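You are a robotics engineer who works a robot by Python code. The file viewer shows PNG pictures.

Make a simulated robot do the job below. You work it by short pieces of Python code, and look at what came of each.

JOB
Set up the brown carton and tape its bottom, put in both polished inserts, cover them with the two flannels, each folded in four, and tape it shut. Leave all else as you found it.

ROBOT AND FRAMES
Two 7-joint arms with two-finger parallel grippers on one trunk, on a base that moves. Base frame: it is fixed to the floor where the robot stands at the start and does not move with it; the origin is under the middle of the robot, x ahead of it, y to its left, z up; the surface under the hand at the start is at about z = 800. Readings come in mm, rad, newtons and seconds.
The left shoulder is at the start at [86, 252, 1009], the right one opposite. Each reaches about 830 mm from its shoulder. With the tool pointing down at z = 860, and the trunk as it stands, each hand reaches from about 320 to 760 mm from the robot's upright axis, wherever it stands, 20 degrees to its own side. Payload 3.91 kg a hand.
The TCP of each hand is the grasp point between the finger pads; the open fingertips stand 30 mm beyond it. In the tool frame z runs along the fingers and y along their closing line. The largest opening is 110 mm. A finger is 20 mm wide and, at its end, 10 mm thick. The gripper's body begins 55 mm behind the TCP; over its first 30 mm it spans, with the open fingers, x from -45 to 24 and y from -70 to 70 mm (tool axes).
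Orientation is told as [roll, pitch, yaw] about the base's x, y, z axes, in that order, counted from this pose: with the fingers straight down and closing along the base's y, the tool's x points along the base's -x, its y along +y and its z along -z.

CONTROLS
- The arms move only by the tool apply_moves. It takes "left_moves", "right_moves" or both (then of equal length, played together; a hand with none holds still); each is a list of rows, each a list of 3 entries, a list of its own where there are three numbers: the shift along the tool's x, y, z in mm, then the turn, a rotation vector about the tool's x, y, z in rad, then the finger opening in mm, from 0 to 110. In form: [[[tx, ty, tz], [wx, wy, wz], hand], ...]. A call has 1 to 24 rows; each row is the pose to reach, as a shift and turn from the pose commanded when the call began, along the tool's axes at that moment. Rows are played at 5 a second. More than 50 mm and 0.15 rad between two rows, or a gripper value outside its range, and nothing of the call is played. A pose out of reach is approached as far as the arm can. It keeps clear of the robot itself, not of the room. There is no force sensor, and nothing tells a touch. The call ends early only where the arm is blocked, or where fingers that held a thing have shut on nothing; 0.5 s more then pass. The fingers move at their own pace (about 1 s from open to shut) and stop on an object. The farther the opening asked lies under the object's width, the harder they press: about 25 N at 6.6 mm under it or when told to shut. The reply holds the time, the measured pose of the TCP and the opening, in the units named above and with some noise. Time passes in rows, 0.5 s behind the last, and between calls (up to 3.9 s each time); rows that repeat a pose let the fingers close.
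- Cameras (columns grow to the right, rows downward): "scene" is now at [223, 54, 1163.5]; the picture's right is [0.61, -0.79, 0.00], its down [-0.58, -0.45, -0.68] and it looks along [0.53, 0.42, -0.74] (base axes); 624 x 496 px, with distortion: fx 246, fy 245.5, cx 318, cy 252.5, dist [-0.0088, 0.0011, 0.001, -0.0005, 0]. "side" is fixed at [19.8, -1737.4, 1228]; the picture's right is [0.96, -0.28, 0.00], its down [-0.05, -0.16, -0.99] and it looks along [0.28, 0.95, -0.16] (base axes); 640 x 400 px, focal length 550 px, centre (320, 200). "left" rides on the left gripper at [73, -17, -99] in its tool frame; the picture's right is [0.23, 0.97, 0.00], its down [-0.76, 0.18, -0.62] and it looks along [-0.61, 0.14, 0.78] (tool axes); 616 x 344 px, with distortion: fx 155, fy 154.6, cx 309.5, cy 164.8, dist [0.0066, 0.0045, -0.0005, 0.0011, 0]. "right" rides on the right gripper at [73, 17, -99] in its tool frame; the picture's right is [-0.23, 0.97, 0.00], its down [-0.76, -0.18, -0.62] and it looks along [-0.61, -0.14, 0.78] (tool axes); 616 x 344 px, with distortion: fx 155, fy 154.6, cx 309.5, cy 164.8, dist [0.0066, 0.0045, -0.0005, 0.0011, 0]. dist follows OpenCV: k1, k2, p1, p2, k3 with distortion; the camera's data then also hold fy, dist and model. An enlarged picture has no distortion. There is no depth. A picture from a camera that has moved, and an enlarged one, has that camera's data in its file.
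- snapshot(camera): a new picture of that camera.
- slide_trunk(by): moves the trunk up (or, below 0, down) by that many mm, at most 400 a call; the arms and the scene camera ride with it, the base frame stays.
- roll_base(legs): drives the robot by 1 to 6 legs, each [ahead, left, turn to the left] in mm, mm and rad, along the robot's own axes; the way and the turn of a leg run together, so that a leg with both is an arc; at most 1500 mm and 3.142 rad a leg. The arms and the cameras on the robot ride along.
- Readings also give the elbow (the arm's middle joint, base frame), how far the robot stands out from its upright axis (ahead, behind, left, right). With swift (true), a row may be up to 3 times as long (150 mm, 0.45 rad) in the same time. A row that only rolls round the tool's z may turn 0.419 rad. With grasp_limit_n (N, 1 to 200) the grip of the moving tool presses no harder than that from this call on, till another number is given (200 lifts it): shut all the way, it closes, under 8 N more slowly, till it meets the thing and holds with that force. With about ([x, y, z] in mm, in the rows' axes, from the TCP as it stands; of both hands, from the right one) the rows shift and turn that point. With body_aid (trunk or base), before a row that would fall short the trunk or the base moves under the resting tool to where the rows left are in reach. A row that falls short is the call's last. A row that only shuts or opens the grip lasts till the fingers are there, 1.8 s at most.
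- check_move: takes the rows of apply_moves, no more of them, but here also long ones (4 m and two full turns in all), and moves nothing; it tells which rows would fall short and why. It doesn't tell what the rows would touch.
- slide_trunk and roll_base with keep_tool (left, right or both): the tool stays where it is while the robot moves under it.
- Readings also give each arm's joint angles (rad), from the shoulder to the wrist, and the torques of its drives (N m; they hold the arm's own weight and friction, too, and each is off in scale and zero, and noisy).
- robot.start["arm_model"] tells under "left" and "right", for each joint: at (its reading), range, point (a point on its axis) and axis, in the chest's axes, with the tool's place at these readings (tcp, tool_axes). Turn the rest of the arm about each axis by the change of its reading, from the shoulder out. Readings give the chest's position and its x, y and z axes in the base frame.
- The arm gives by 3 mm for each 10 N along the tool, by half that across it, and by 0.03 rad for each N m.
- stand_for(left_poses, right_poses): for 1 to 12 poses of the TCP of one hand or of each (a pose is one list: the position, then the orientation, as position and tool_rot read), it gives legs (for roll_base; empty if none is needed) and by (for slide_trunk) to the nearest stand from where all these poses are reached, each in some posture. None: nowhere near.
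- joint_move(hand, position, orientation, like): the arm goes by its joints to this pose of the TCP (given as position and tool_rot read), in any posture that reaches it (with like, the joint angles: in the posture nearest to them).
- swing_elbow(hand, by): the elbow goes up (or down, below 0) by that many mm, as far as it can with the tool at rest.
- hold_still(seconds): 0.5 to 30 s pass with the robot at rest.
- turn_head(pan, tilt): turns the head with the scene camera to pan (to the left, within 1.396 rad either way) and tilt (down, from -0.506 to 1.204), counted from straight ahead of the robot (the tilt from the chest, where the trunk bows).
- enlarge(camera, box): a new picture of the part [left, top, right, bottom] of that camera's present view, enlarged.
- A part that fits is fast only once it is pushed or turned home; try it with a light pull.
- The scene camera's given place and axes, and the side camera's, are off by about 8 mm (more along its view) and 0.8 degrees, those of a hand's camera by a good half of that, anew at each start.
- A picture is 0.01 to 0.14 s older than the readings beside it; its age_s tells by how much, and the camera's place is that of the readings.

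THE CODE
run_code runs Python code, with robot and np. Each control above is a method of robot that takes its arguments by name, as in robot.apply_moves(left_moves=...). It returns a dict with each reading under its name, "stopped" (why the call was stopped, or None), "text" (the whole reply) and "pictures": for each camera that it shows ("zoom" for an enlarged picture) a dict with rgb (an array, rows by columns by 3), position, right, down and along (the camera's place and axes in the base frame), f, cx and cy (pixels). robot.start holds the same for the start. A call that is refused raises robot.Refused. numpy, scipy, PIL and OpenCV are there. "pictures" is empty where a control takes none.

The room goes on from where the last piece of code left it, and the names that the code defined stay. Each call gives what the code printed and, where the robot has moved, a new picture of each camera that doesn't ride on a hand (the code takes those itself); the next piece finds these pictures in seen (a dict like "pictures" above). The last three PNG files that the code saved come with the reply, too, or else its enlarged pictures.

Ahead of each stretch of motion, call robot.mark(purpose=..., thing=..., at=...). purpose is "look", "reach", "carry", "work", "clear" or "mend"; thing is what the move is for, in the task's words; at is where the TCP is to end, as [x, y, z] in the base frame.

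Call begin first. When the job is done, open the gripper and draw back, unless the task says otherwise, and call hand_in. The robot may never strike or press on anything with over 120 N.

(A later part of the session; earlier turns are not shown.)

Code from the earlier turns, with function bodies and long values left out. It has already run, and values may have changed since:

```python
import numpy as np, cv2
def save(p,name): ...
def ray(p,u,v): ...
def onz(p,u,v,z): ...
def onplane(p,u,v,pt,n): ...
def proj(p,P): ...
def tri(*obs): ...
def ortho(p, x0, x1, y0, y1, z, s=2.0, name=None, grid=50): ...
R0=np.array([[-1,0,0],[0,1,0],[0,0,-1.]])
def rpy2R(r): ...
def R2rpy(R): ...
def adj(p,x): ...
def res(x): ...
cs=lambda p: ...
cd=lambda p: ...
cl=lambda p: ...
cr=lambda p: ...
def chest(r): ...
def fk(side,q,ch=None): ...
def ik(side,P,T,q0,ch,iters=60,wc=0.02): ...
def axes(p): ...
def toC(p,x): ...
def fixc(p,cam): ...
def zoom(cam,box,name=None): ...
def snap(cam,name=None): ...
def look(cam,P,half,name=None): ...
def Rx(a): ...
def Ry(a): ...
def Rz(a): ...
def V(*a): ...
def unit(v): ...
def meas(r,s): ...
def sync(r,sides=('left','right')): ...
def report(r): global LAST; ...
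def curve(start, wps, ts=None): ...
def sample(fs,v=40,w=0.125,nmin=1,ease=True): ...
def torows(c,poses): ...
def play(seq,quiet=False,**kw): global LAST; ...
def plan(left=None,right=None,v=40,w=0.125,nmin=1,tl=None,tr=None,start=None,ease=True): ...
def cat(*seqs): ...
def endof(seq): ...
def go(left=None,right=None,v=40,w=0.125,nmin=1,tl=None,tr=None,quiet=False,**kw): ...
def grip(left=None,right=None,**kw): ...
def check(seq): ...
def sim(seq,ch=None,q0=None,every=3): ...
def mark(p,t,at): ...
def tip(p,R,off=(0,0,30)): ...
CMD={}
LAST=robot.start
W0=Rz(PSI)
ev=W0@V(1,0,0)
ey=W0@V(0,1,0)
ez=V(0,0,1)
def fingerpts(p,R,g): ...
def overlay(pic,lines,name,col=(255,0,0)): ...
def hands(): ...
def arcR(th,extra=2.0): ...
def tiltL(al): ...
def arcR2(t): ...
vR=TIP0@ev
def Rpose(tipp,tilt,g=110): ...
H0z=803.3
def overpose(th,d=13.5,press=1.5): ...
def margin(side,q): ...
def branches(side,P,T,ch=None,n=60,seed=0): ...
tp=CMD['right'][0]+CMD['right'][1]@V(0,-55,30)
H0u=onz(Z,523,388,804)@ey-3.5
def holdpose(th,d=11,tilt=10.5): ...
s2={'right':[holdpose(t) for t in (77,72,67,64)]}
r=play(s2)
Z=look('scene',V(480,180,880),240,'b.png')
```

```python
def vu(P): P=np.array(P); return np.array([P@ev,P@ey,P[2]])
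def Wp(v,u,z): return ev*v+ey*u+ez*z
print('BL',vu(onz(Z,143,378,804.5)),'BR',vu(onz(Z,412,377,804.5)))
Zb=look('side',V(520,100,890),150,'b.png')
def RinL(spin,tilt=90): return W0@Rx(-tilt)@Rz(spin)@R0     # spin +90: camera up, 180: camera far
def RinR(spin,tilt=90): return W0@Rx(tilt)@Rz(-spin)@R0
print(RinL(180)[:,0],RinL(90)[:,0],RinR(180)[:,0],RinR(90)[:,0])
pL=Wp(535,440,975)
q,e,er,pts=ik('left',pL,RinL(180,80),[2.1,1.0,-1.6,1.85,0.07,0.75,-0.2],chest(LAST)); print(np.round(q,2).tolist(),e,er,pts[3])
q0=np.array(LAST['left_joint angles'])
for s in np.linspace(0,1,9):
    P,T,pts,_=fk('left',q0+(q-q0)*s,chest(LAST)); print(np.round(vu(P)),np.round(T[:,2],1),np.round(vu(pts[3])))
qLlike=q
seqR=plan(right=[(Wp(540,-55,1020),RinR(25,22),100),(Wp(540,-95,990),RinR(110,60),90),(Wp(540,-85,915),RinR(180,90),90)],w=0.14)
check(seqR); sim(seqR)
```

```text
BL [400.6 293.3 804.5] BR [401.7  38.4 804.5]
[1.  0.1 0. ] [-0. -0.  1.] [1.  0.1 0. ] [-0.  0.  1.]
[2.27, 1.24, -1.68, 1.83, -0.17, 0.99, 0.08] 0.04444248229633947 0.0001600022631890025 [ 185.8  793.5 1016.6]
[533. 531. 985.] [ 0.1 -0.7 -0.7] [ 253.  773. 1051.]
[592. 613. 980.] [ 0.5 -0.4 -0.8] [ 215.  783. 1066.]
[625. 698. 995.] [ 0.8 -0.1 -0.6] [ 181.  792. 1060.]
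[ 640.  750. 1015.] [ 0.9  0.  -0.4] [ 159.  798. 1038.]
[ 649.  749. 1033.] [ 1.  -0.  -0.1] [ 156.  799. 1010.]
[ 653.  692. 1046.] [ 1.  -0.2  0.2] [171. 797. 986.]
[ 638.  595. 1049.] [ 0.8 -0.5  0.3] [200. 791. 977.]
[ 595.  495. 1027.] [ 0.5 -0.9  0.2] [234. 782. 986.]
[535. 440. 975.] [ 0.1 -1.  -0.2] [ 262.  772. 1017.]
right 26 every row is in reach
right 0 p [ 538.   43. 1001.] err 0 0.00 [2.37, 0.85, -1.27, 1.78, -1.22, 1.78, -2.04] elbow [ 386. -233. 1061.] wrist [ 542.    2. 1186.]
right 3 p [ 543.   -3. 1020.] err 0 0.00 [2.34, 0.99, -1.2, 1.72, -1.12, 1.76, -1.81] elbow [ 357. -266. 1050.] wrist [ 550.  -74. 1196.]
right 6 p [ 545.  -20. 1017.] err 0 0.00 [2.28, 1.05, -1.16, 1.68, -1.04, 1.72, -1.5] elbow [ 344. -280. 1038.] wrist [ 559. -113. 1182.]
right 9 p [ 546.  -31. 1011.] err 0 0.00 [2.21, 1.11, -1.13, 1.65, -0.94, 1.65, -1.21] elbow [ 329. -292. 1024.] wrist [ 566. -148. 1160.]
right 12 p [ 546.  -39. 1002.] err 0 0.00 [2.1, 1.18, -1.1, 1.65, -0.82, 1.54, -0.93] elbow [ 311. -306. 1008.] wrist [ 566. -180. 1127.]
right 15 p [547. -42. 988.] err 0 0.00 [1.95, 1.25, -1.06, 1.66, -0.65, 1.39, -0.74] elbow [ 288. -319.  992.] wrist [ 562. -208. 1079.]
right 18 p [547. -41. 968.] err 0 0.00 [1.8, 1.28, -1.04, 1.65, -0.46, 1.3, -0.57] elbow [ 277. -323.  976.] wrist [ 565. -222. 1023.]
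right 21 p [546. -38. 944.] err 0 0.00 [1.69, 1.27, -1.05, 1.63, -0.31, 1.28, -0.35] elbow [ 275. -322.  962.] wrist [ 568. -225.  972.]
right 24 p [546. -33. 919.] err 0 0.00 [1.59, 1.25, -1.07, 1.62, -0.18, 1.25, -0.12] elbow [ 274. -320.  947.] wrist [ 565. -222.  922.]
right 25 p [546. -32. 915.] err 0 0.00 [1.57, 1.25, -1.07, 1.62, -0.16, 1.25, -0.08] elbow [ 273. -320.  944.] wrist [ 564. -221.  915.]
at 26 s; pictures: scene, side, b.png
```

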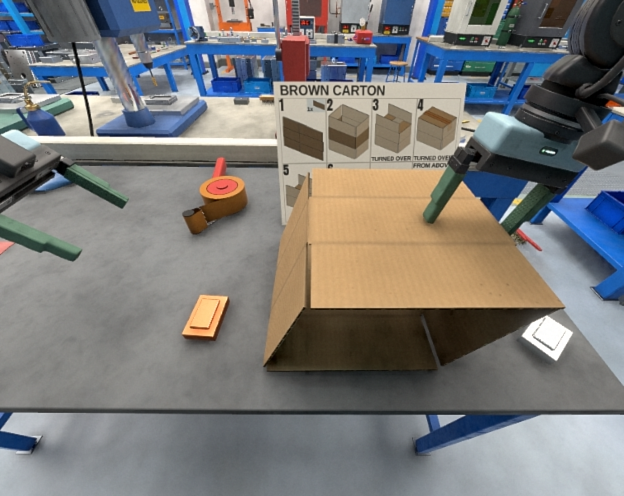

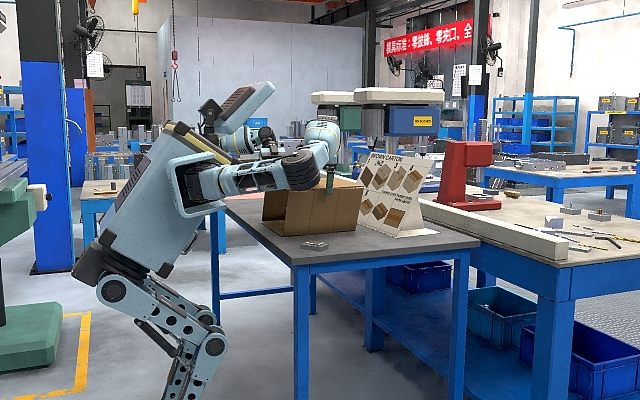

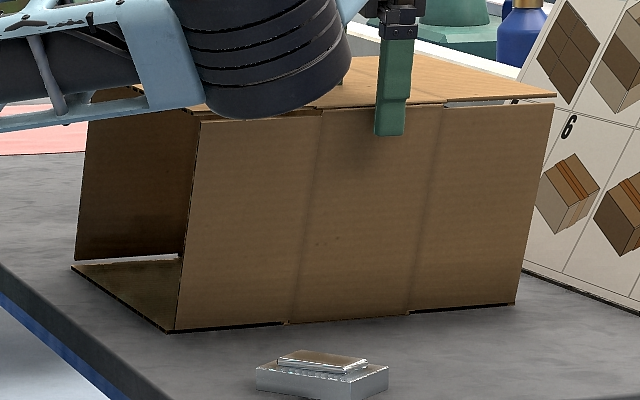

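```python
col=r'''
def boxpts(lo,hi,n=3):
    g=[np.linspace(a,b,max(2,int(np.ceil((b-a)/10))+1)) for a,b in zip(lo,hi)]
    P=np.array(np.meshgrid(*g)).reshape(3,-1).T
    on=((P==lo)|(P==hi)).any(1); return P[on]
def handpts(side,g):
    sy=-17 if side=='left' else 17
    parts={'f':np.concatenate([boxpts(V(-10,g/2,5),V(10,g/2+10,30)),boxpts(V(-10,-g/2-10,5),V(10,-g/2,30)),boxpts(V(-11,g/2,-55),V(11,g/2+15,5)),boxpts(V(-11,-g/2-15,-55),V(11,-g/2,5))]),
     'body':np.concatenate([boxpts(V(-24,-70,-105),V(24,70,-55)),boxpts(V(-45,-25,-105),V(-24,25,-58))]),
     'cam':boxpts(V(58,sy-24,-150),V(112,sy+24,-88)),
     'wrist':boxpts(V(-45,-45,-235),V(45,45,-105))}
    return parts
def sdbox(P,c,R,h):
    d=np.abs((P-c)@R)-h; return np.linalg.norm(np.maximum(d,0),axis=1)+np.minimum(d.max(1),0)
OBS={}
def clear(seq,skip=(),obs=None):
    obs=obs or OBS
    for s,P in seq.items():
        best={}
        for i,(p,R,g) in enumerate(P):
            for part,X in handpts(s,g).items():
                Xw=X@R.T+p
                for n,(c,Rb,h) in obs.items():
                    if n in skip: continue
                    d=sdbox(Xw,c,Rb,h).min(); k=(n,part)
                    if k not in best or d<best[k][0]: best[k]=(d,i)
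        print(s,{'%s/%s'%k:(round(float(v[0])),v[1]) for k,v in best.items() if v[0]<35})
    if len(seq)==2:
        from scipy.spatial import cKDTree
        m=[]
        for a,b in zip(seq['left'],seq['right']):
            A=np.concatenate(list(handpts('left',a[2]).values()))@a[1].T+a[0]; B=np.concatenate(list(handpts('right',b[2]).values()))@b[1].T+b[0]
            m.append(cKDTree(A).query(B)[0].min())
        print('hand-hand',round(min(m)),int(np.argmin(m)))
'''
open('col.py','w').write(col); exec(col)
OBS['table']=(Wp(690,560,781.5),W0,V(345,790,20))
OBS['silver']=(V(463,-109,812),Rz(-47.6),V(37,25,12)); OBS['copper']=(V(443,445.5,812),Rz(1),V(37,26,12))
bl,br,tl_=V(709.9,378.8,800),V(769.7,-44.5,802),V(866.9,408,1061)
bx=unit(br-bl); by=unit(tl_-bl-bx*((tl_-bl)@bx)); bn=np.cross(bx,by)
OBS['board']=((br+tl_)/2,np.array([bx,by,bn]).T,V(216,155,4))
OBS['gun']=(V(790,560,830),Rz(0),V(150,75,30))
OBS['tube']=(Wp(541,200,885),W0,V(141,98,86)); OBS['tubeR']=(Wp(541,70,940),W0,V(141,108,31))
seqR=plan(right=[(Wp(540,-60,1020),RinR(25,22),100),(Wp(540,-103,990),RinR(110,60),90),(Wp(541,-88,912),RinR(180,90),90)],w=0.145,v=45)
clear(seqR); print(len(seqR['right']))
pL=Wp(541,385,940); RLp=RinL(180,87)
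q,e,er,pts=ik('left',pL,RLp,qLlike,chest(LAST))
mark('reach','brown carton',pL)
r=robot.joint_move(hand='left',position=pL.tolist(),orientation=R2rpy(RLp).tolist(),like=q.tolist())
CMD['left']=[pL,RLp,100]; report(r); print(r['t'])
mark('reach','brown carton',seqR['right'][-1][0])
seqR['left']=plan(left=[(Wp(541,333,905),RinL(180,90),90)],nmin=len(seqR['right']))['left']
r=play(seqR)
Z=look('scene',V(480,180,880),260,'a.png'); snap('left','b.png'); snap('right','c.png');
```

```text
right {'tubeR/f': (12, 0), 'silver/body': (31, 24)}
25
left at [500.7 435.6 940.3] gap 100.2 dev [-0.1 -0.4  0.3] rotdev [0.1 3.  3.9] q [2.07, 1.13, -1.6, 1.86, -0.05, 0.84, -0.11]
right at [537.   52.  995.7] gap 110.0 dev [ 0.1 -1.9  0.4] rotdev [-3.6  3.7 -3.7] q [2.38, 0.82, -1.3, 1.78, -1.24, 1.79, -2.09]
33.0
rows 25
left at [505.8 384.2 905.3] gap 91.2 dev [-0.1 -0.   0.3] rotdev [-0.5  3.   1.9] q [1.94, 1.01, -1.56, 1.86, -0.01, 0.72, -0.23]
right at [546.3 -37.2 912.6] gap 91.0 dev [-0.7 -2.4  0.6] rotdev [-2.3  4.8 -2.1] q [1.94, 1.29, -1.53, 1.6, -0.01, 1.25, -0.21]
at 39 s; pictures: scene, side, a.png, b.png, c.png
```

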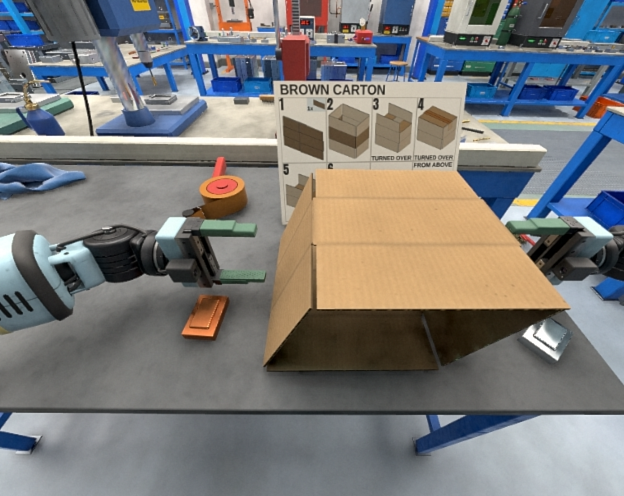

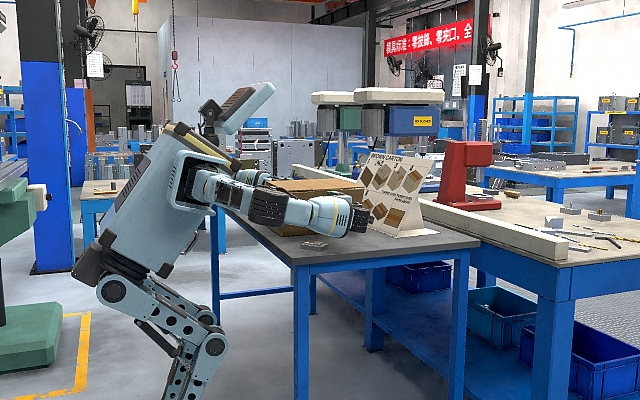

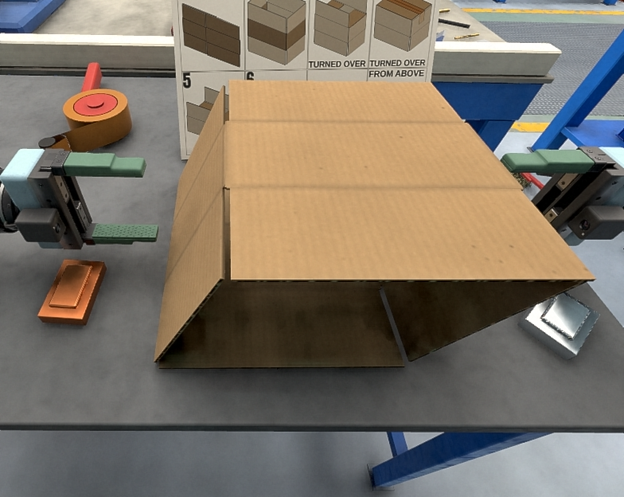

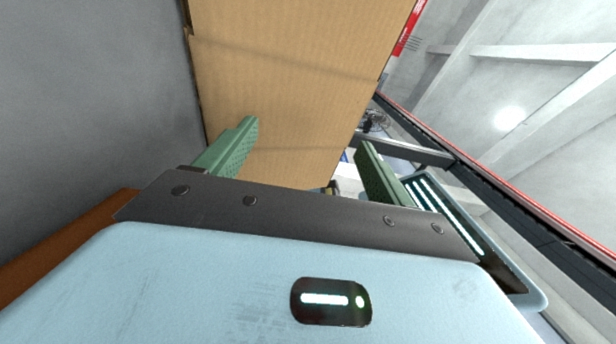

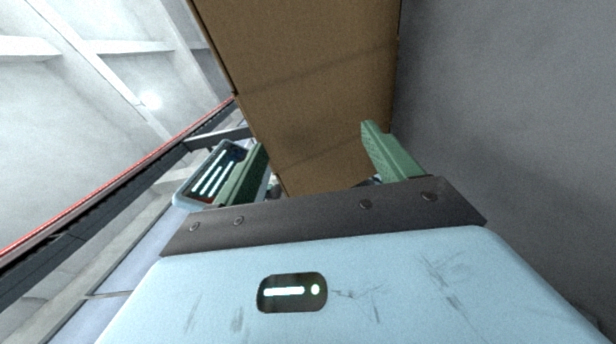

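```python
CMD['right'][0]=CMD['right'][0]+V(-0.3,-2.2,0.5)
mark('reach','brown carton',Wp(541,8,905))
s1=plan(left=[(Wp(541,329,905),RinL(180),90)],right=[(Wp(541,-12,906),RinR(180),90)],v=22,ease=False)
s2=plan(left=[(Wp(541,328,905),RinL(180),90)],right=[(Wp(541,8,905),RinR(180),90)],start=endof(s1),v=8)
r=play(cat(s1,s2)); print(r['left_joint torques'],r['right_joint torques'])
Z=look('scene',V(480,200,880),220,'a.png'); look('left',Wp(541,298,905),80,'b.png'); look('right',Wp(541,35,905),80,'c.png');
```

```text
rows 8
left at [507.5 384.2 905.2] gap 91.2 dev [1.1 5.  0.2] rotdev [-3.7  4.6  8.9] q [1.93, 1.01, -1.56, 1.86, -0.0, 0.72, -0.24]
right at [538.7  56.4 905.2] gap 91.0 dev [ 1.1 -4.4  0.2] rotdev [-1.1  2.9 -5.1] q [1.92, 1.18, -1.54, 1.77, -0.01, 0.97, -0.23]
[14.43, -3.09, 9.68, 4.1, 0.37, 0.4, -0.12] [13.69, -3.32, 8.19, 5.61, 0.71, 0.03, 0.14]
at 41 s; pictures: scene, side, a.png, b.png, c.png
```

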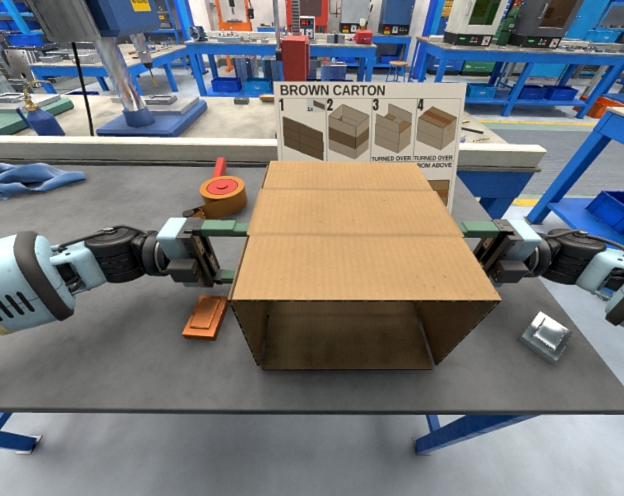

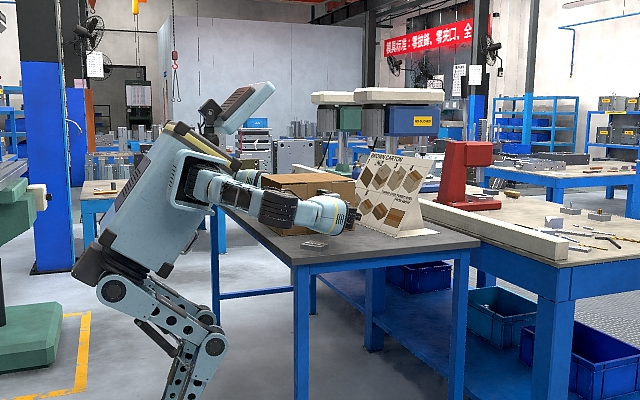

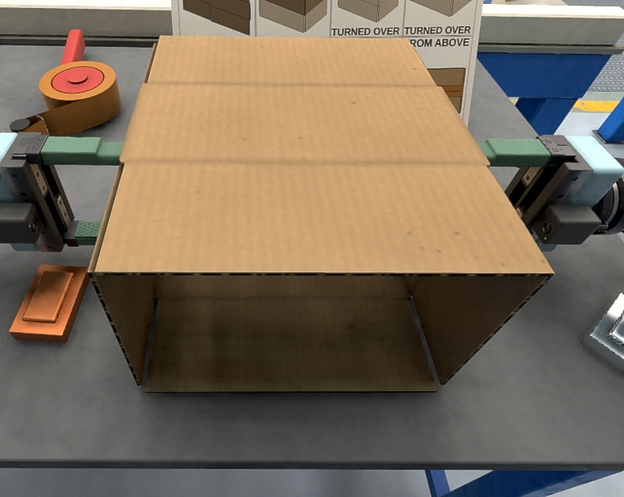

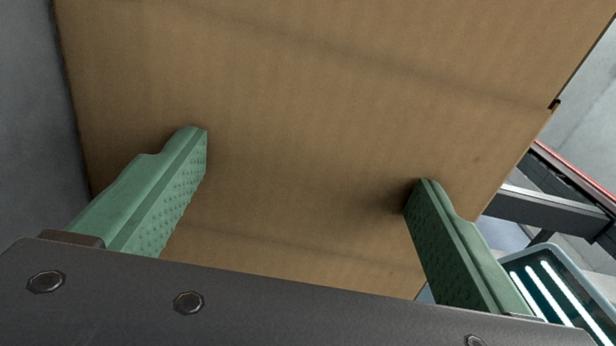

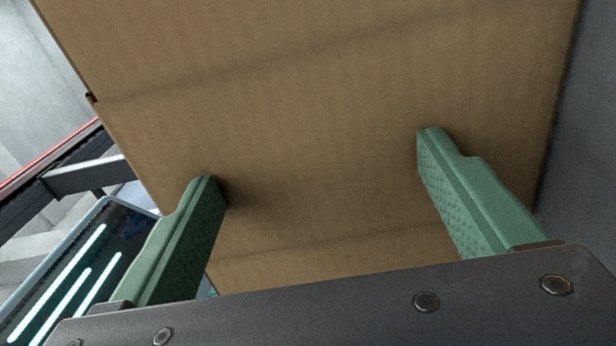

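```python
half=161.3; uc0=168.
def turnpose(a,v,u,z,half=half,g=90,spin0=180):
    return {'left':[Wp(v,u+half,z),RinL(spin0-a),g],'right':[Wp(v,u-half,z),RinR(spin0-a),g]}
def tipf(side):
    def F(s):
        a=90*np.clip((s-0.06)/0.86,0,1); a_=np.radians(a)
        clr=10*np.interp(s,[0,0.08,0.9,1],[0,1,1,0.05])
        z=801.5+140.5*np.sin(a_)+103.5*np.cos(a_)+clr
        return turnpose(a,541-25*s,uc0+32*s,z)[side]
    return F
seq=plan(left=tipf('left'),right=tipf('right'),v=25,w=0.12)
check(seq); clear(seq,skip=('tube','tubeR'))
mark('carry','brown carton',seq['right'][-1][0])
r=play(seq); print(r['left_joint torques'],r['right_joint torques'])
Z=look('scene',Wp(530,200,940),220,'a.png'); Zb=look('side',Wp(530,150,930),170,'b.png')
```

```text
left 15 every row is in reach
right 15 every row is in reach
left {'copper/body': (25, 0)}
right {}
hand-hand 263 7
rows 15
left at [479.2 413.2 944.1] gap 91.2 dev [0.9 3.3 1.6] rotdev [-5.8 -0.6  7.5] q [1.7, 1.12, -1.18, 1.97, -0.24, 0.76, -1.53]
right at [510.8  85.3 942.4] gap 91.0 dev [ 1.  -3.6 -0.1] rotdev [-2.7  6.2 -8.9] q [1.73, 1.19, -1.22, 1.94, -0.17, 0.84, -1.58]
[11.73, -0.26, 7.48, 3.23, 0.08, 0.29, -0.11] [13.13, -1.31, 6.91, 5.31, 0.7, 0.18, 0.08]
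at 45 s; pictures: scene, side, a.png, b.png
```

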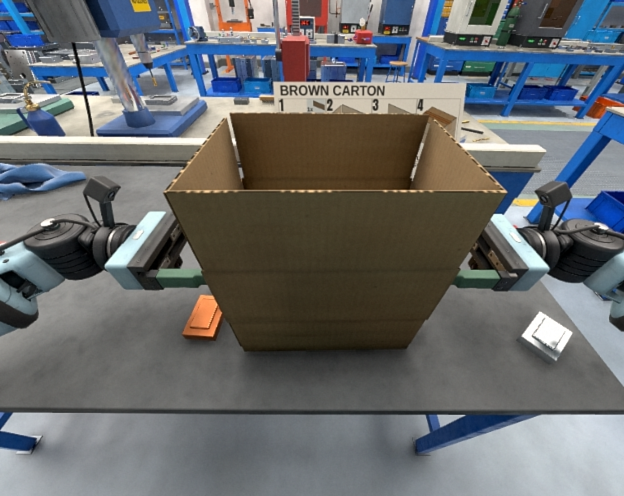

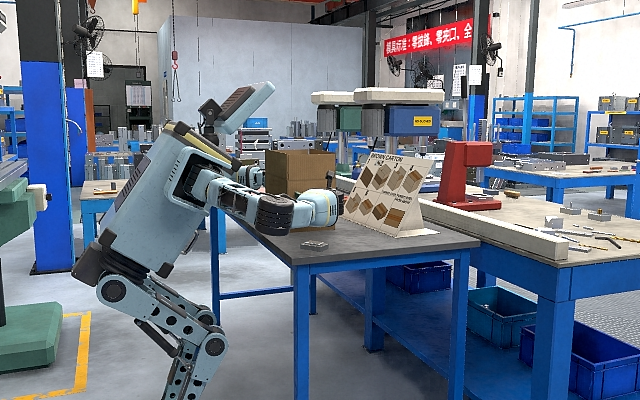

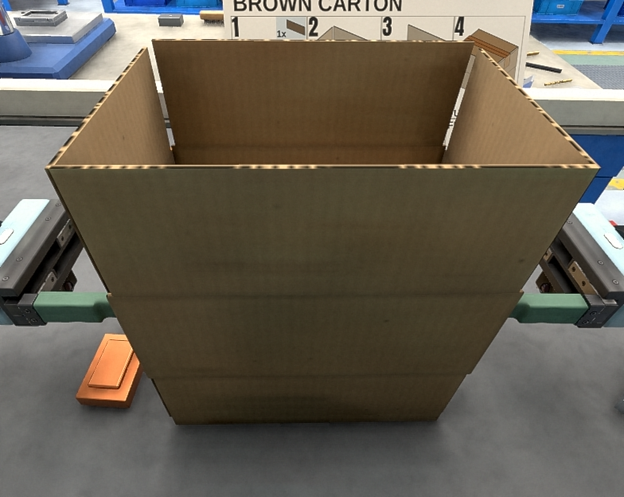

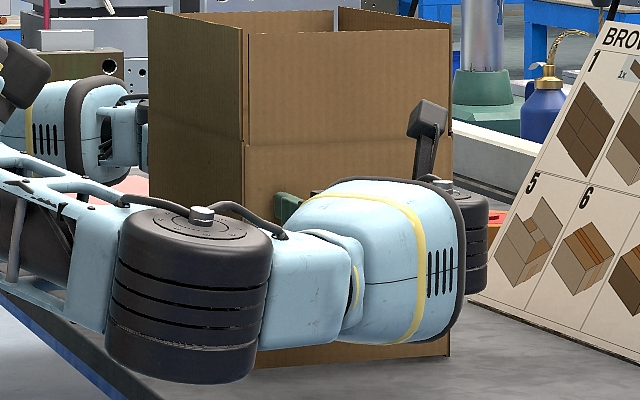

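```python
mark('clear','brown carton',Wp(516,-10,945))
go(left=[(Wp(520,412,950),RinL(90,84),80)],right=[(Wp(520,-12,950),RinR(90,84),80)],v=18,quiet=True)
mark('reach','short flaps',Wp(520,-12,1100))
r=robot.slide_trunk(by=150); print(r['text']); sync(r); report(r)
Z=look('scene',Wp(530,200,1000),220,'a.png'); Zb=look('side',Wp(530,150,940),170,'b.png')
```

```text
t: 48.3
left_position: [477.9, 460.7, 1099.5]
left_tool_rot: [0.019, 1.463, 1.689]
left_finger_gap: 81.0
left_joint angles: [1.213, 0.983, -0.613, 1.808, -0.668, 1.082, -1.133]
left_joint torques: [14.44, 6.71, 8.98, 2.7, 0.7, -0.43, -0.07]
left_elbow: [183.1, 756.0, 1031.0]
right_position: [519.0, 39.0, 1099.1]
right_tool_rot: [-0.038, 1.466, -1.513]
right_finger_gap: 81.2
right_joint angles: [1.196, 1.033, -0.592, 1.766, -0.604, 1.143, -1.187]
right_joint torques: [14.13, 6.19, 7.7, 3.13, 0.85, -0.22, 0.07]
right_elbow: [274.1, -289.0, 1039.1]
trunk travel left (down, up): [-417.0, 97.0]
robot x, y, heading: [18.8, 220.6, 0.102]
stands out: [540.0, 280.0, 600.0, 610.0]
chest position: [59.6, 221.6, 1164.2]
chest axes: [[0.9023, 0.089, -0.4218], [-0.0981, 0.9952, 0.0], [0.4197, 0.0414, 0.9067]]
head pan, tilt: [0.0, 0.799]
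left at [ 477.9  460.7 1099.5] gap 81.0 dev [0. 0. 0.] rotdev [0. 0. 0.] q [1.21, 0.98, -0.61, 1.81, -0.67, 1.08, -1.13]
right at [ 519.    39.  1099.1] gap 81.2 dev [0. 0. 0.] rotdev [0. 0. 0.] q [1.2, 1.03, -0.59, 1.77, -0.6, 1.14, -1.19]
at 48 s; pictures: scene, side, a.png, b.png
```

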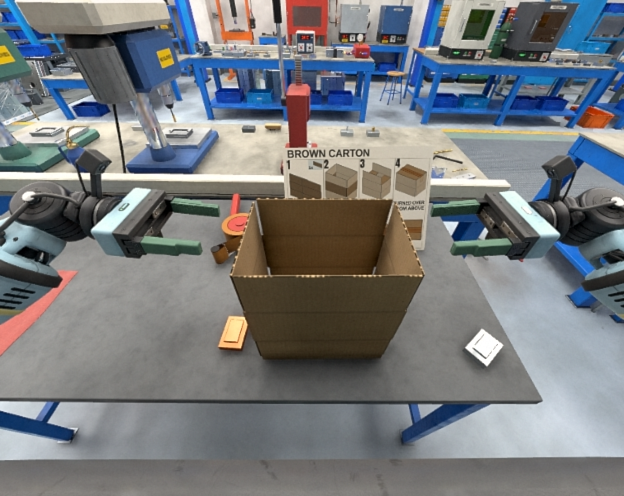

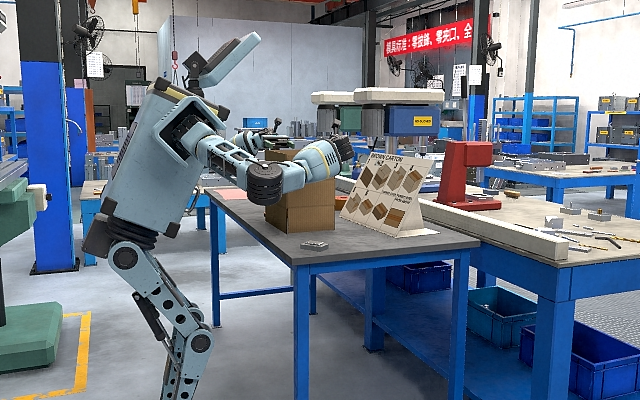

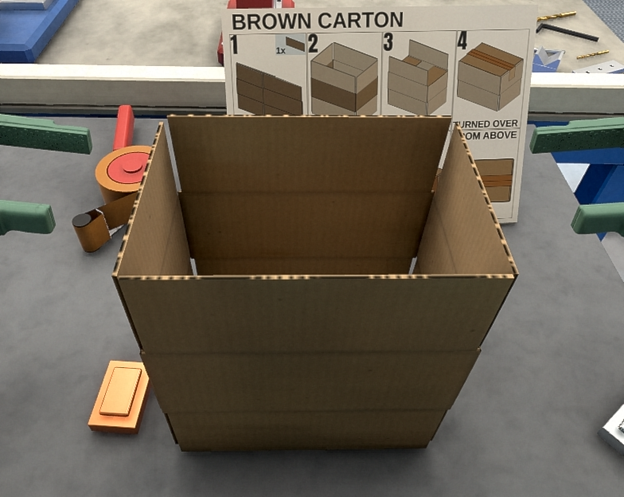

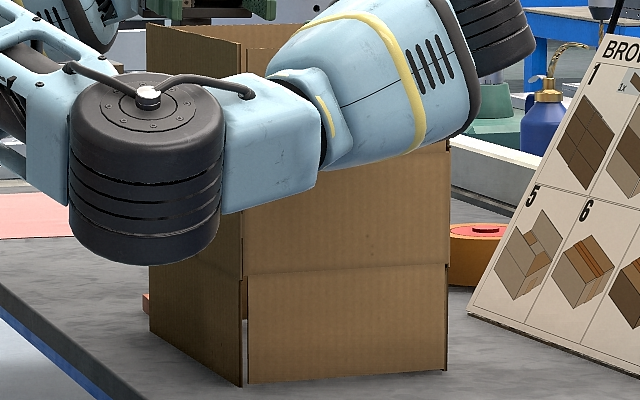

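```python
for n,uv in dict(NL=(114,277),NR=(515,277),FLc=(168,116),FRc=(449,116)).items(): print(n,vu(onz(Z,*uv,1082.5)))
for n,uv in dict(sNL=(116,272),sFL=(161,123),sNR=(516,272),sFR=(457,123)).items(): print(n,vu(onz(Z,*uv,1079)))
print('foot',vu(onz(Z,181,450,801.5)),vu(onz(Z,424,448,801.5)))
P,e=tri((Z,114,277),(Zb,146,25)); print(vu(P),e)
P,e=tri((Z,515,277),(Zb,241,44)); print(vu(P),e)
P,e=tri((Z,424,448),(Zb,241,386)); print(vu(P),e)
P,e=tri((Z,181,450),(Zb,150,331)); print(vu(P),e)
P,e=tri((Z,481,348),(Zb,241,183)); print('hinge?',vu(P),e)
P,e=tri((Z,449,409),(Zb,241,279)); print('low hinge',vu(P),e)
overlay(Z,hands(),'a.png')
```

```text
NL [ 431.6  332.8 1082.5]
NR [ 433.2   73.6 1082.5]
FLc [ 615.9  329.8 1082.5]
FRc [ 619.4   76.9 1082.5]
sNL [ 438.7  334.1 1079. ]
sFL [ 610.   335.6 1079. ]
sNR [ 440.3   69.7 1079. ]
sFR [ 613.6   70.2 1079. ]
foot [430.  331.4 801.5] [432.4  79.5 801.5]
[ 429.9  332.6 1083. ] [1.1, 1.1]
[ 433.6   73.6 1083.1] [0.7, 0.7]
[433.1  79.4 802.1] [0.9, 0.9]
[429.1 331.4 802. ] [0.7, 0.7]
hinge? [437.1  66.9 976.1] [7.0, 7.0]
low hinge [432.6  73.9 892.5] [0.2, 0.2]
at 48 s; pictures: a.png
```

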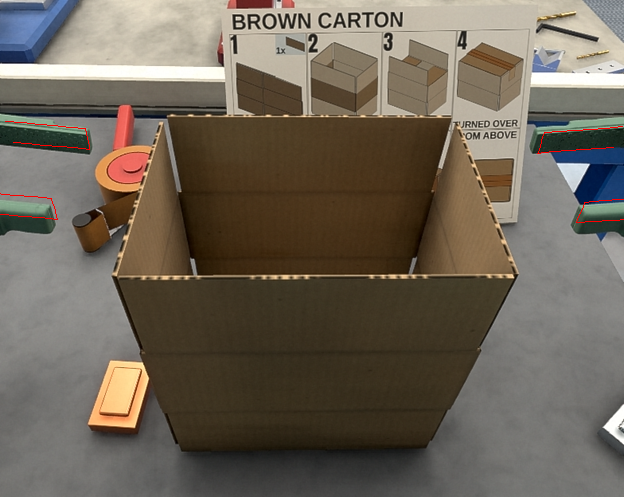

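```python
CC=dict(v=525.5,u=202.3,yaw=0.,zh=989.5,hl=131.5,hw=91.)
def flappose(side,phi,tau,rho=58,gap=0.,g=70,yaw=None,h=None,zh=None,dv=0.,C=None):
    C=C or CC; yaw=C['yaw'] if yaw is None else yaw; h=C['hl'] if h is None else h; zh=C['zh'] if zh is None else zh
    Y=Rz(yaw); inn=Y@(-ey if side=='left' else ey); f,t=np.radians([phi,tau])
    d=inn*np.sin(f)+ez*np.cos(f); n=-inn*np.cos(f)+ez*np.sin(f)
    R=Y@(RinL(90,tau) if side=='left' else RinR(90,tau))
    T=Wp(C['v'],C['u'],zh)-inn*h+rho*d+n*(3+9*abs(np.cos(f+t))+gap)+Y@ev*dv
    return [tip(T,R),R,g]
def taus(phi): return np.interp(phi,[0,45,90,120,150,170],[52,44,32,24,14,6])
OBS.pop('tube');OBS.pop('tubeR')
OBS['longN']=(Wp(434,202,942),W0,V(2,130,141)); OBS['longF']=(Wp(617,202,942),W0,V(2,130,141))
OBS['wallL']=(Wp(525,334,895),W0,V(92,2,94)); OBS['wallR']=(Wp(525,71,895),W0,V(92,2,94))
s1=plan(left=[flappose('left',0,52,gap=6)],right=[flappose('right',0,52,gap=6)],v=30)
phis=[2,10,22,36,50,64,78,90,98,102]
s2={s:[flappose(s,p,taus(p)) for p in phis] for s in('left','right')}
seq=cat(s1,s2); check(seq); clear(seq)
clear({s:[flappose(s,p,taus(p)) for p in range(100,171,10)] for s in('left','right')})
mark('work','short flaps',seq['right'][-1][0])
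r=play(seq); print(r['left_joint torques'],r['right_joint torques'])
Z=look('scene',Wp(530,200,1000),170,'a.png'); Zb=look('side',Wp(530,150,960),190,'b.png'); snap('left','c.png');
```

```text
left 16 every row is in reach
right 16 every row is in reach
left {'longN/body': (19, 13), 'longF/body': (19, 14)}
right {'longN/body': (20, 14), 'longF/body': (19, 13)}
hand-hand 63 15
left {'wallL/f': (3, 7), 'longN/body': (19, 2), 'longF/body': (19, 3), 'wallL/body': (28, 7)}
right {'wallR/f': (3, 7), 'longN/body': (19, 3), 'longF/body': (19, 5), 'wallR/body': (28, 7)}
hand-hand 21 7
rows 16
left at [ 494.4  339.7 1016.3] gap 71.0 dev [-0.3  0.1  3.9] rotdev [-2.4 -9.9  1.8] q [1.78, 0.63, -1.19, 1.85, -1.5, 1.38, -0.4]
right at [ 511.3  165.4 1015.1] gap 71.0 dev [-0.5 -0.3  2.7] rotdev [0.3 0.  4.1] q [1.74, 0.69, -1.15, 1.86, -1.48, 1.41, -0.45]
[14.74, -0.11, 7.73, 0.36, 0.11, -0.11, -0.11] [15.22, 0.13, 6.48, 2.8, -0.16, -0.19, 0.1]
at 52 s; pictures: scene, side, a.png, b.png, c.png
```

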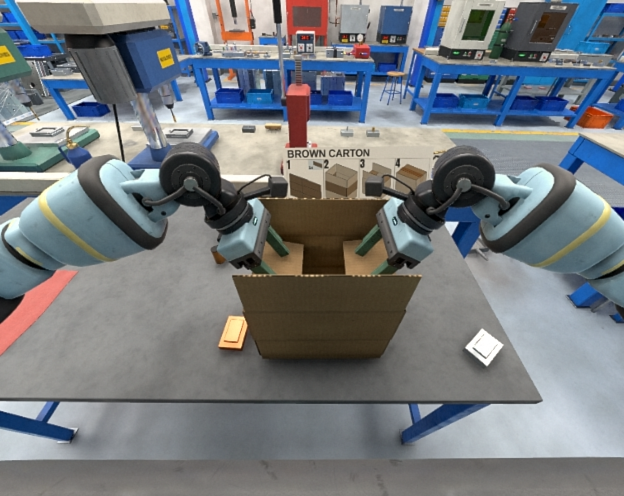

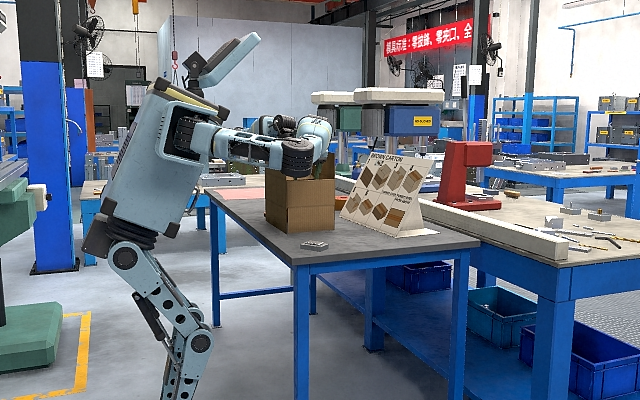

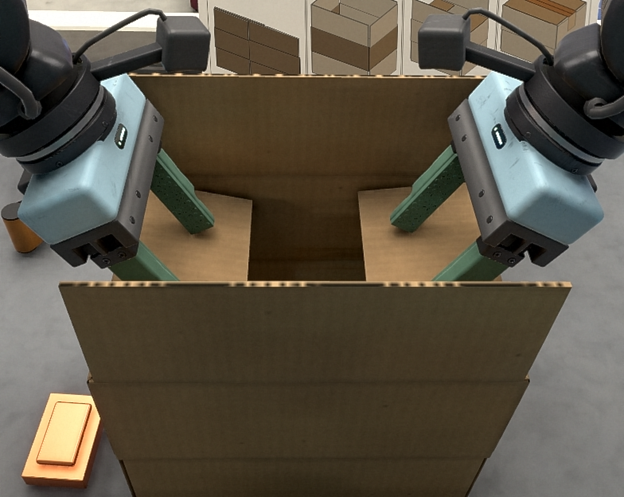

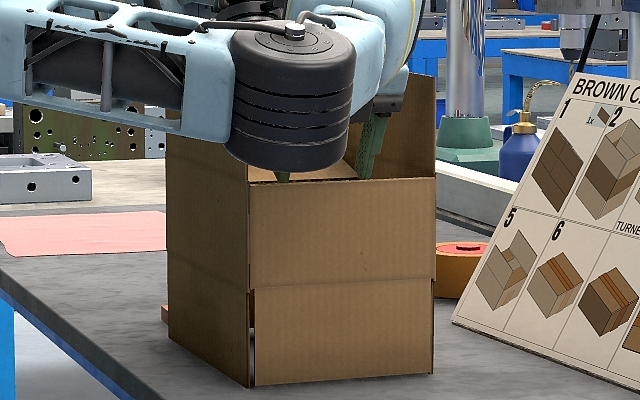

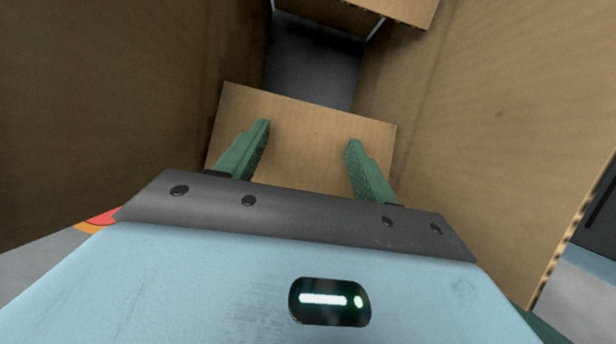

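```python
Lc=look('left',Wp(525,250,985),90,'a.png'); Rc=look('right',Wp(525,155,985),90,'b.png')
L_=snap('left'); R_=snap('right','c.png')
P,e=tri((Z,252,200),(L_,224,81)); print('left flap far corner',vu(P),e)
for s in('left','right'):
    p,R=meas(LAST,s); print(s,vu(p+R@V(-9,0,31)))
print(LAST['chest position'])
```

```text
left flap far corner [610.9 243.4 972. ] [3.1, 3.1]
left [525.5 282.7 984.8]
right [525.  121.8 983.6]
[59.1, 221.7, 1163.8]
at 52 s; pictures: a.png, b.png, c.png
```

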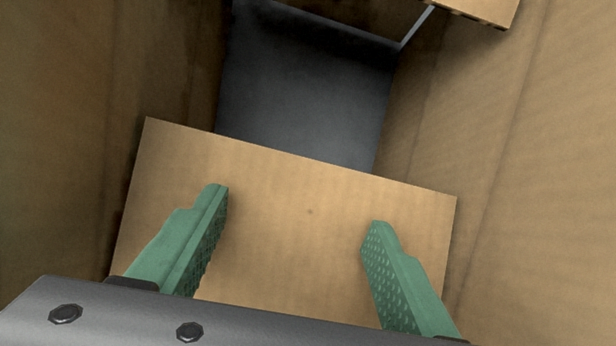

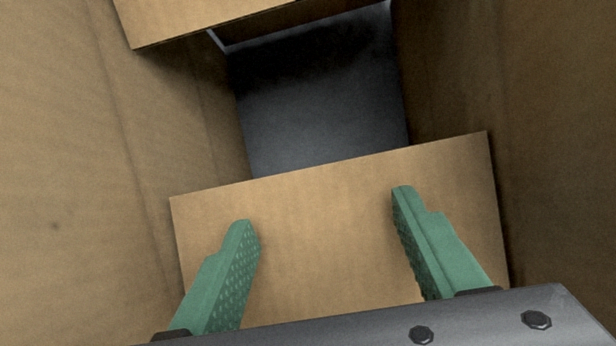

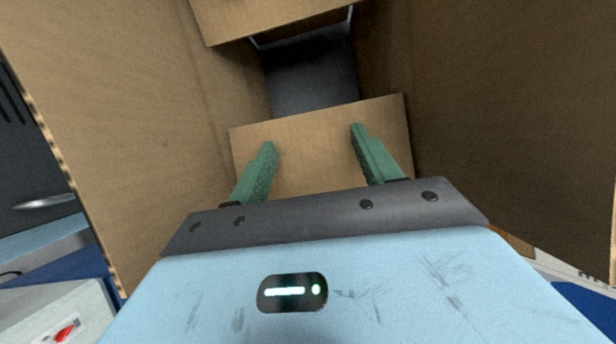

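```python
LOG=[]
_rep=report
def report(r):
    LOG.append({k:v for k,v in r.items() if k not in('pictures','text')}); _rep(r)
r=go(left=[(CMD['left'][0]+ez*3,)],right=[(CMD['right'][0]+ez*3,)]); print(r['left_joint torques'],r['right_joint torques'])
```

```text
rows 1
left at [ 494.5  339.6 1018.6] gap 71.0 dev [-0.2  0.   3.2] rotdev [-2.6 -8.2  0.8] q [1.78, 0.63, -1.19, 1.84, -1.49, 1.39, -0.4]
right at [ 511.5  165.5 1017.2] gap 71.0 dev [-0.3 -0.2  1.8] rotdev [0.3 0.  2.1] q [1.75, 0.69, -1.15, 1.86, -1.48, 1.41, -0.45]
[15.79, -0.48, 7.89, 0.63, 0.09, -0.08, 0.02] [16.32, 0.34, 7.17, 1.82, -0.04, -0.06, 0.03]
at 53 s; pictures: scene, side
```

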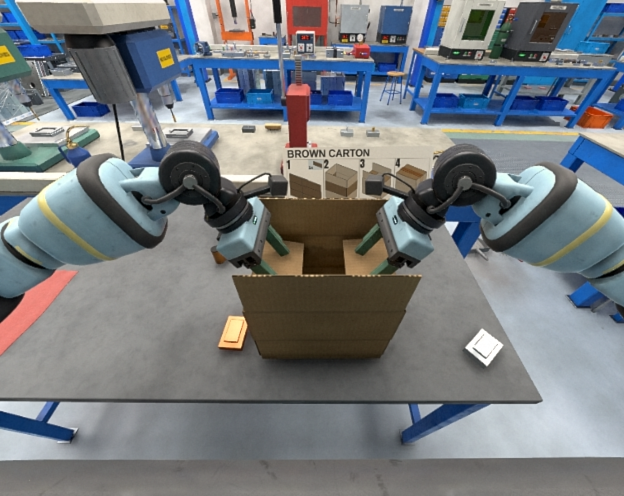

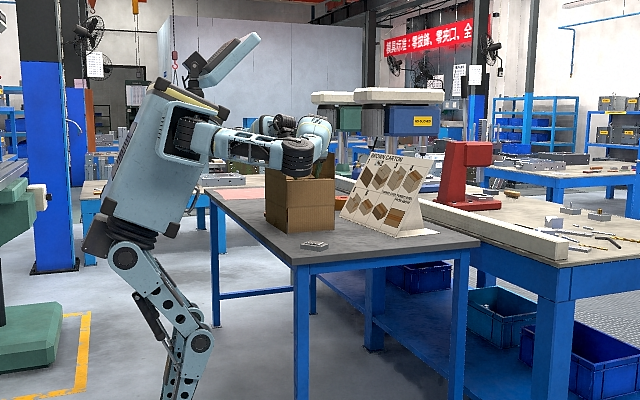

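```python
chA=(V(69.6,-0.2,1020.6),np.array([[0.8167,0.0,-0.5771],[0.0,1.0,0.0],[0.5771,0.0,0.8167]]).T)
chB=(V(59.6,221.6,1164.2),np.array([[0.9023,0.089,-0.4218],[-0.0981,0.9952,0.0],[0.4197,0.0414,0.9067]]).T)
FREE=[('left',chA,[0.429,2.049,0.546,1.829,2.114,-1.74,0.475],[9.46,11.25,8.16,-3.94,-0.05,-0.01,-0.1]),
('right',chA,[2.41,0.009,-1.133,1.504,-1.353,2.011,-1.539],[17.25,0.9,7.2,-0.05,-0.1,0.1,0.11]),
('left',chA,[-0.607,1.895,1.482,1.712,2.386,-1.414,-1.07],[12.77,3.7,9.38,-1.17,0.49,0.35,-0.09]),
('right',chA,[2.38,0.83,-1.29,1.78,-1.24,1.79,-2.09],[16.18,-2.8,7.31,0.26,0.01,0.02,0.09]),
('right',chA,[2.43,0.69,-1.31,1.74,-1.22,1.78,-1.99],[17.27,-1.77,7.35,-0.65,0.02,-0.0,0.13]),
('left',chB,[1.213,0.983,-0.613,1.808,-0.668,1.082,-1.133],[14.44,6.71,8.98,2.7,0.7,-0.43,-0.07]),
('right',chB,[1.196,1.033,-0.592,1.766,-0.604,1.143,-1.187],[14.13,6.19,7.7,3.13,0.85,-0.22,0.07])]
def greg(side,q,ch):
    P,T,pts,axs=fk(side,q,ch); g=V(0,0,9.81)/1000
    ms=[(2,pts[2]),(2,pts[3]),(3,pts[4]),(4,pts[5]),(6,pts[5]),(6,P),(6,P+T@V(100,0,0)),(6,P+T@V(0,100 if side=='right' else -100,0))]
    A=np.zeros((7,len(ms)))
    for k,(j,x) in enumerate(ms):
        for i in range(j+1): A[i,k]=axs[i]@np.cross(x-pts[i],g)
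    return A
WJ=1/V(.5,.5,.4,.4,.15,.08,.08)
def fitg():
    global GM
    A=np.concatenate([greg(s,q,c)*WJ[:,None] for s,c,q,t in FREE]); b=np.concatenate([np.array(t)*WJ for s,c,q,t in FREE])
    GM=np.linalg.lstsq(np.vstack([A,0.05*np.eye(8)]),np.concatenate([b,np.zeros(8)]),rcond=None)[0]
    return np.round((b-A@GM).reshape(-1,7)/WJ,2)
np.set_printoptions(precision=2); print(fitg(),GM)
def force(r,side,off=(0,0,30)):
    q=r[side+'_joint angles']; ch=chest(r); P,T,pts,axs=fk(side,q,ch); X=P+T@np.array(off,float)
    res=np.array(r[side+'_joint torques'])-greg(side,q,ch)@GM
    J=np.cross(axs,X-pts)/1000
    F=-np.linalg.lstsq(J*WJ[:,None],res*WJ,rcond=None)[0]
    return np.round(vu(F),1),np.round(res,2)
for s in('left','right'): print(s,force(LAST,s))
np.set_printoptions(precision=1)
```

```text
[[-0.16 -0.25  0.62 -0.64  0.03  0.04 -0.1 ]
 [ 0.42 -0.71  0.01  0.12 -0.11  0.01  0.11]
 [-0.34 -0.46  0.6  -0.61  0.01 -0.   -0.03]
 [-0.06 -1.67 -0.79  0.77 -0.03  0.08  0.09]
 [ 0.41 -0.89 -0.65  0.18 -0.01  0.05  0.13]
 [ 0.21  0.08  0.75 -0.62 -0.05 -0.07 -0.16]
 [ 0.28 -1.28 -0.55 -0.03  0.06  0.1  -0.02]] [ 3.92 -6.82 11.18 -1.56 -0.01  0.56  0.01 -0.1 ]
left (array([-0.4,  0.5,  3.7]), array([-1.76, -0.91, -0.98, -1.01, -0.16,  0.29, -0.03]))
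right (array([-0.3, -0.3,  3.7]), array([-0.96, -0.4 , -1.64,  0.1 , -0.31,  0.3 , -0.02]))
at 53 s; pictures: none, as the robot has not moved
```

```python
def F():
    print('F', *[ (s,force(LAST,s)[0]) for s in('left','right')])
seq={s:[flappose(s,p,taus(p)) for p in (104,108)] for s in('left','right')}
mark('work','short flaps',seq['right'][-1][0])
r=play(seq); F()
```

```text
rows 2
left at [ 494.6  338.3 1011.1] gap 71.0 dev [-0.1 -1.   3.9] rotdev [-7.5 -8.7  0.6] q [1.78, 0.62, -1.2, 1.84, -1.51, 1.39, -0.4]
right at [ 511.3  165.6 1010. ] gap 71.0 dev [-0.5 -0.3  2.8] rotdev [1.2 1.  2.5] q [1.75, 0.68, -1.17, 1.86, -1.49, 1.42, -0.44]
F ('left', array([-0.6, -0.3,  4. ])) ('right', array([-0.3, -1.5,  6.2]))
at 54 s; pictures: scene, side
```

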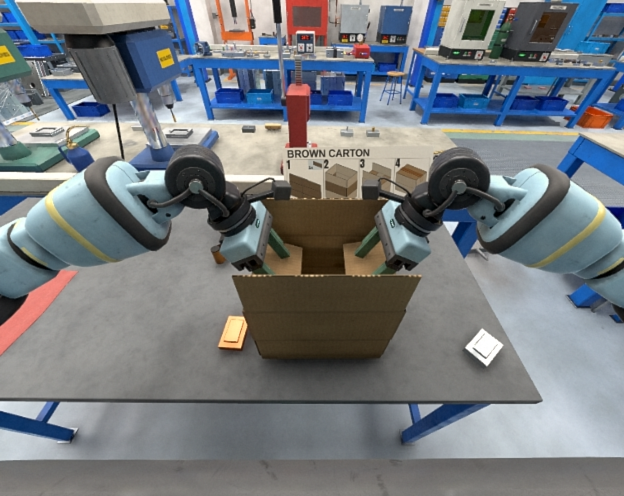

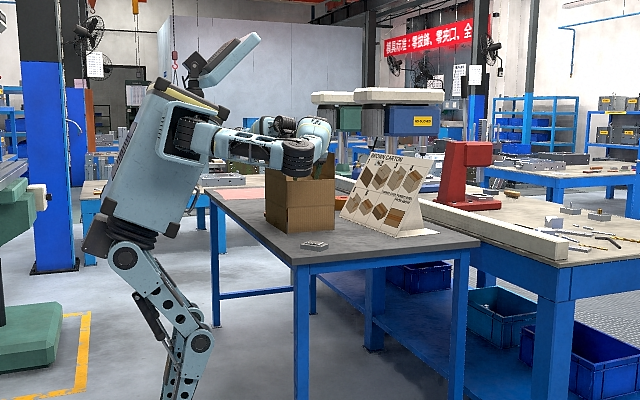

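```python
def flapseq(phis,**k): return {s:[flappose(s,p,taus(p),**k) for p in phis] for s in('left','right')}
r=play(flapseq((114,121,128,134))); F()
dz=max(np.linalg.norm(meas(r,s)[0]-CMD[s][0]) for s in CMD)
if dz<6:
    r=play(flapseq((140,146,152,157))); F()
Z=look('scene',Wp(530,200,1000),170,'a.png'); Zb=look('side',Wp(530,150,960),190,'b.png'); snap('left','c.png');
```

```text
rows 4
left at [494.4 342.6 988.3] gap 71.0 dev [ 0.1 -1.6  2.8] rotdev [-8.1 -5.5 -3.9] q [1.8, 0.58, -1.27, 1.82, -1.57, 1.47, -0.37]
right at [511.6 162.  988. ] gap 71.2 dev [-0.6  1.   2.5] rotdev [ 6.9  7.3 -2.6] q [1.77, 0.64, -1.23, 1.84, -1.56, 1.49, -0.4]
F ('left', array([-0.7, -3.2,  2.2])) ('right', array([-0.4,  1.9,  3. ]))
rows 4
left at [492.8 355.5 971.5] gap 71.0 dev [-0.3 -0.4  1.3] rotdev [-8.3 -2.8  0.9] q [1.83, 0.56, -1.33, 1.81, -1.62, 1.55, -0.34]
right at [512.2 149.5 971.9] gap 71.2 dev [-1.2  0.2  1.7] rotdev [1.3 2.1 0.4] q [1.8, 0.62, -1.3, 1.84, -1.62, 1.58, -0.38]
F ('left', array([-1.3, -3.1,  1. ])) ('right', array([-0.9,  2.9,  2.9]))
at 56 s; pictures: scene, side, a.png, b.png, c.png
```

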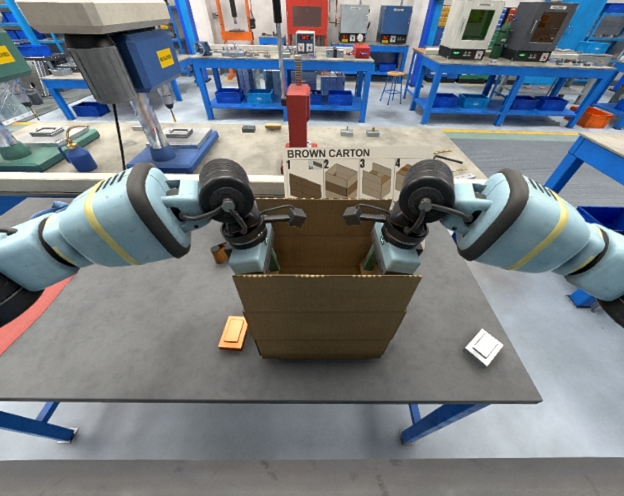

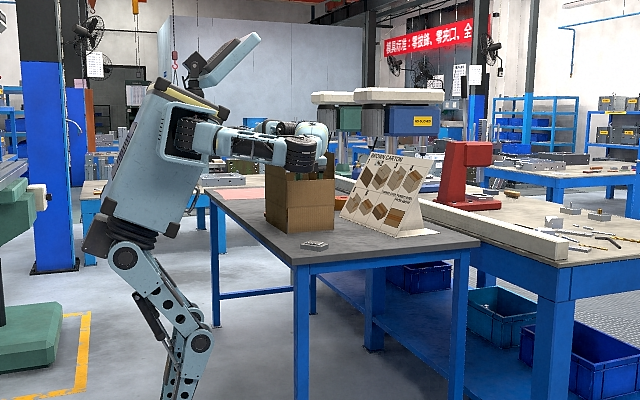

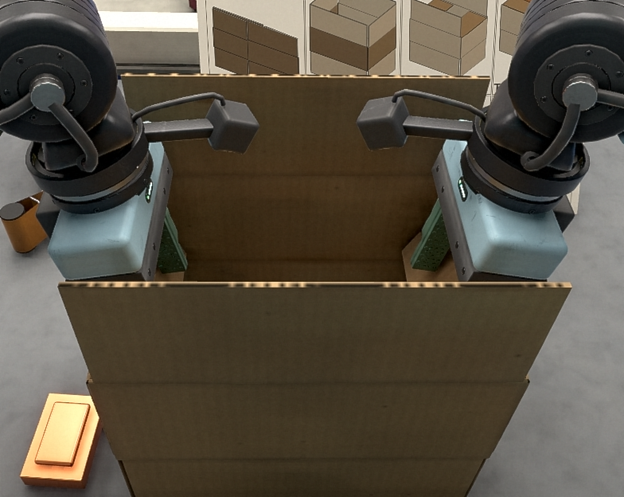

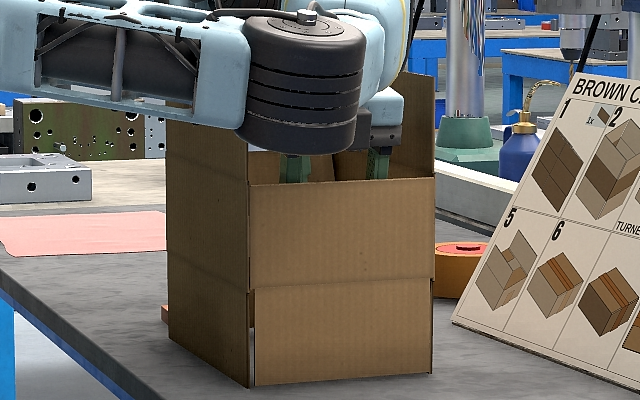

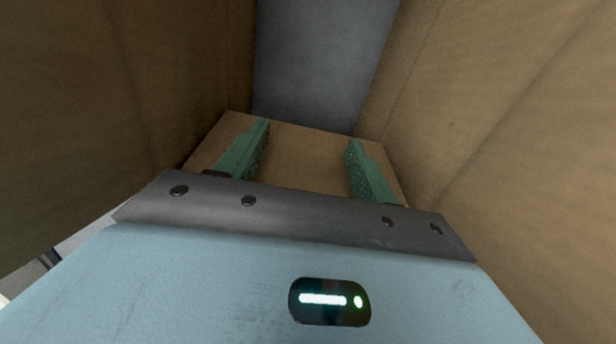

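```python
def yawf(side,sign=1):
    def Fn(s):
        C=dict(CC); C['v']=525.5-10.5*s; C['u']=202.3-7.3*s
        return flappose(side,157,taus(157),yaw=90*sign*s,C=C)
    return Fn
seq=plan(left=yawf('left'),right=yawf('right'),v=25,w=0.11)
check(seq); sim(seq,every=4)
```

```text
left 16 every row is in reach
right 16 every row is in reach
left 0 p [486. 355. 970.] err 0 0.00 [1.85, 0.57, -1.36, 1.84, -1.62, 1.53, -0.26] elbow [ 329.  657. 1114.] wrist [ 480.  391. 1156.]
left 4 p [443. 337. 970.] err 0 0.00 [1.91, 0.58, -1.46, 2.04, -1.69, 1.48, 0.37] elbow [ 329.  661. 1130.] wrist [ 423.  368. 1157.]
left 8 p [410. 304. 970.] err 0 0.00 [1.97, 0.48, -1.53, 2.14, -1.75, 1.5, 1.0] elbow [ 348.  631. 1145.] wrist [ 379.  324. 1157.]
left 12 p [392. 262. 970.] err 0 0.00 [2.04, 0.3, -1.59, 2.11, -1.75, 1.54, 1.57] elbow [ 371.  575. 1164.] wrist [ 356.  267. 1157.]
left 15 p [390. 234. 970.] err 0 0.00 [2.08, 0.18, -1.63, 2.04, -1.71, 1.55, 1.86] elbow [ 380.  537. 1179.] wrist [ 354.  231. 1157.]
right 0 p [519. 150. 970.] err 0 0.00 [1.82, 0.61, -1.33, 1.8, -1.6, 1.56, -0.47] elbow [ 403. -166. 1110.] wrist [ 525.  113. 1157.]
right 4 p [557. 163. 970.] err 0 0.00 [1.91, 0.5, -1.43, 1.54, -1.49, 1.56, -1.02] elbow [ 419. -131. 1131.] wrist [ 577.  132. 1157.]
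right 8 p [585. 192. 970.] err 0 0.00 [1.97, 0.34, -1.51, 1.27, -1.42, 1.6, -1.53] elbow [ 433.  -76. 1146.] wrist [ 616.  172. 1157.]
right 12 p [598. 230. 970.] err 0 0.00 [2.01, 0.14, -1.57, 1.02, -1.4, 1.66, -2.01] elbow [ 436.  -13. 1156.] wrist [ 634.  224. 1157.]
right 15 p [597. 254. 970.] err 0 0.00 [2.02, 0.03, -1.6, 0.89, -1.39, 1.69, -2.27] elbow [ 432.   24. 1159.] wrist [ 634.  258. 1157.]
at 56 s; pictures: scene, side
```

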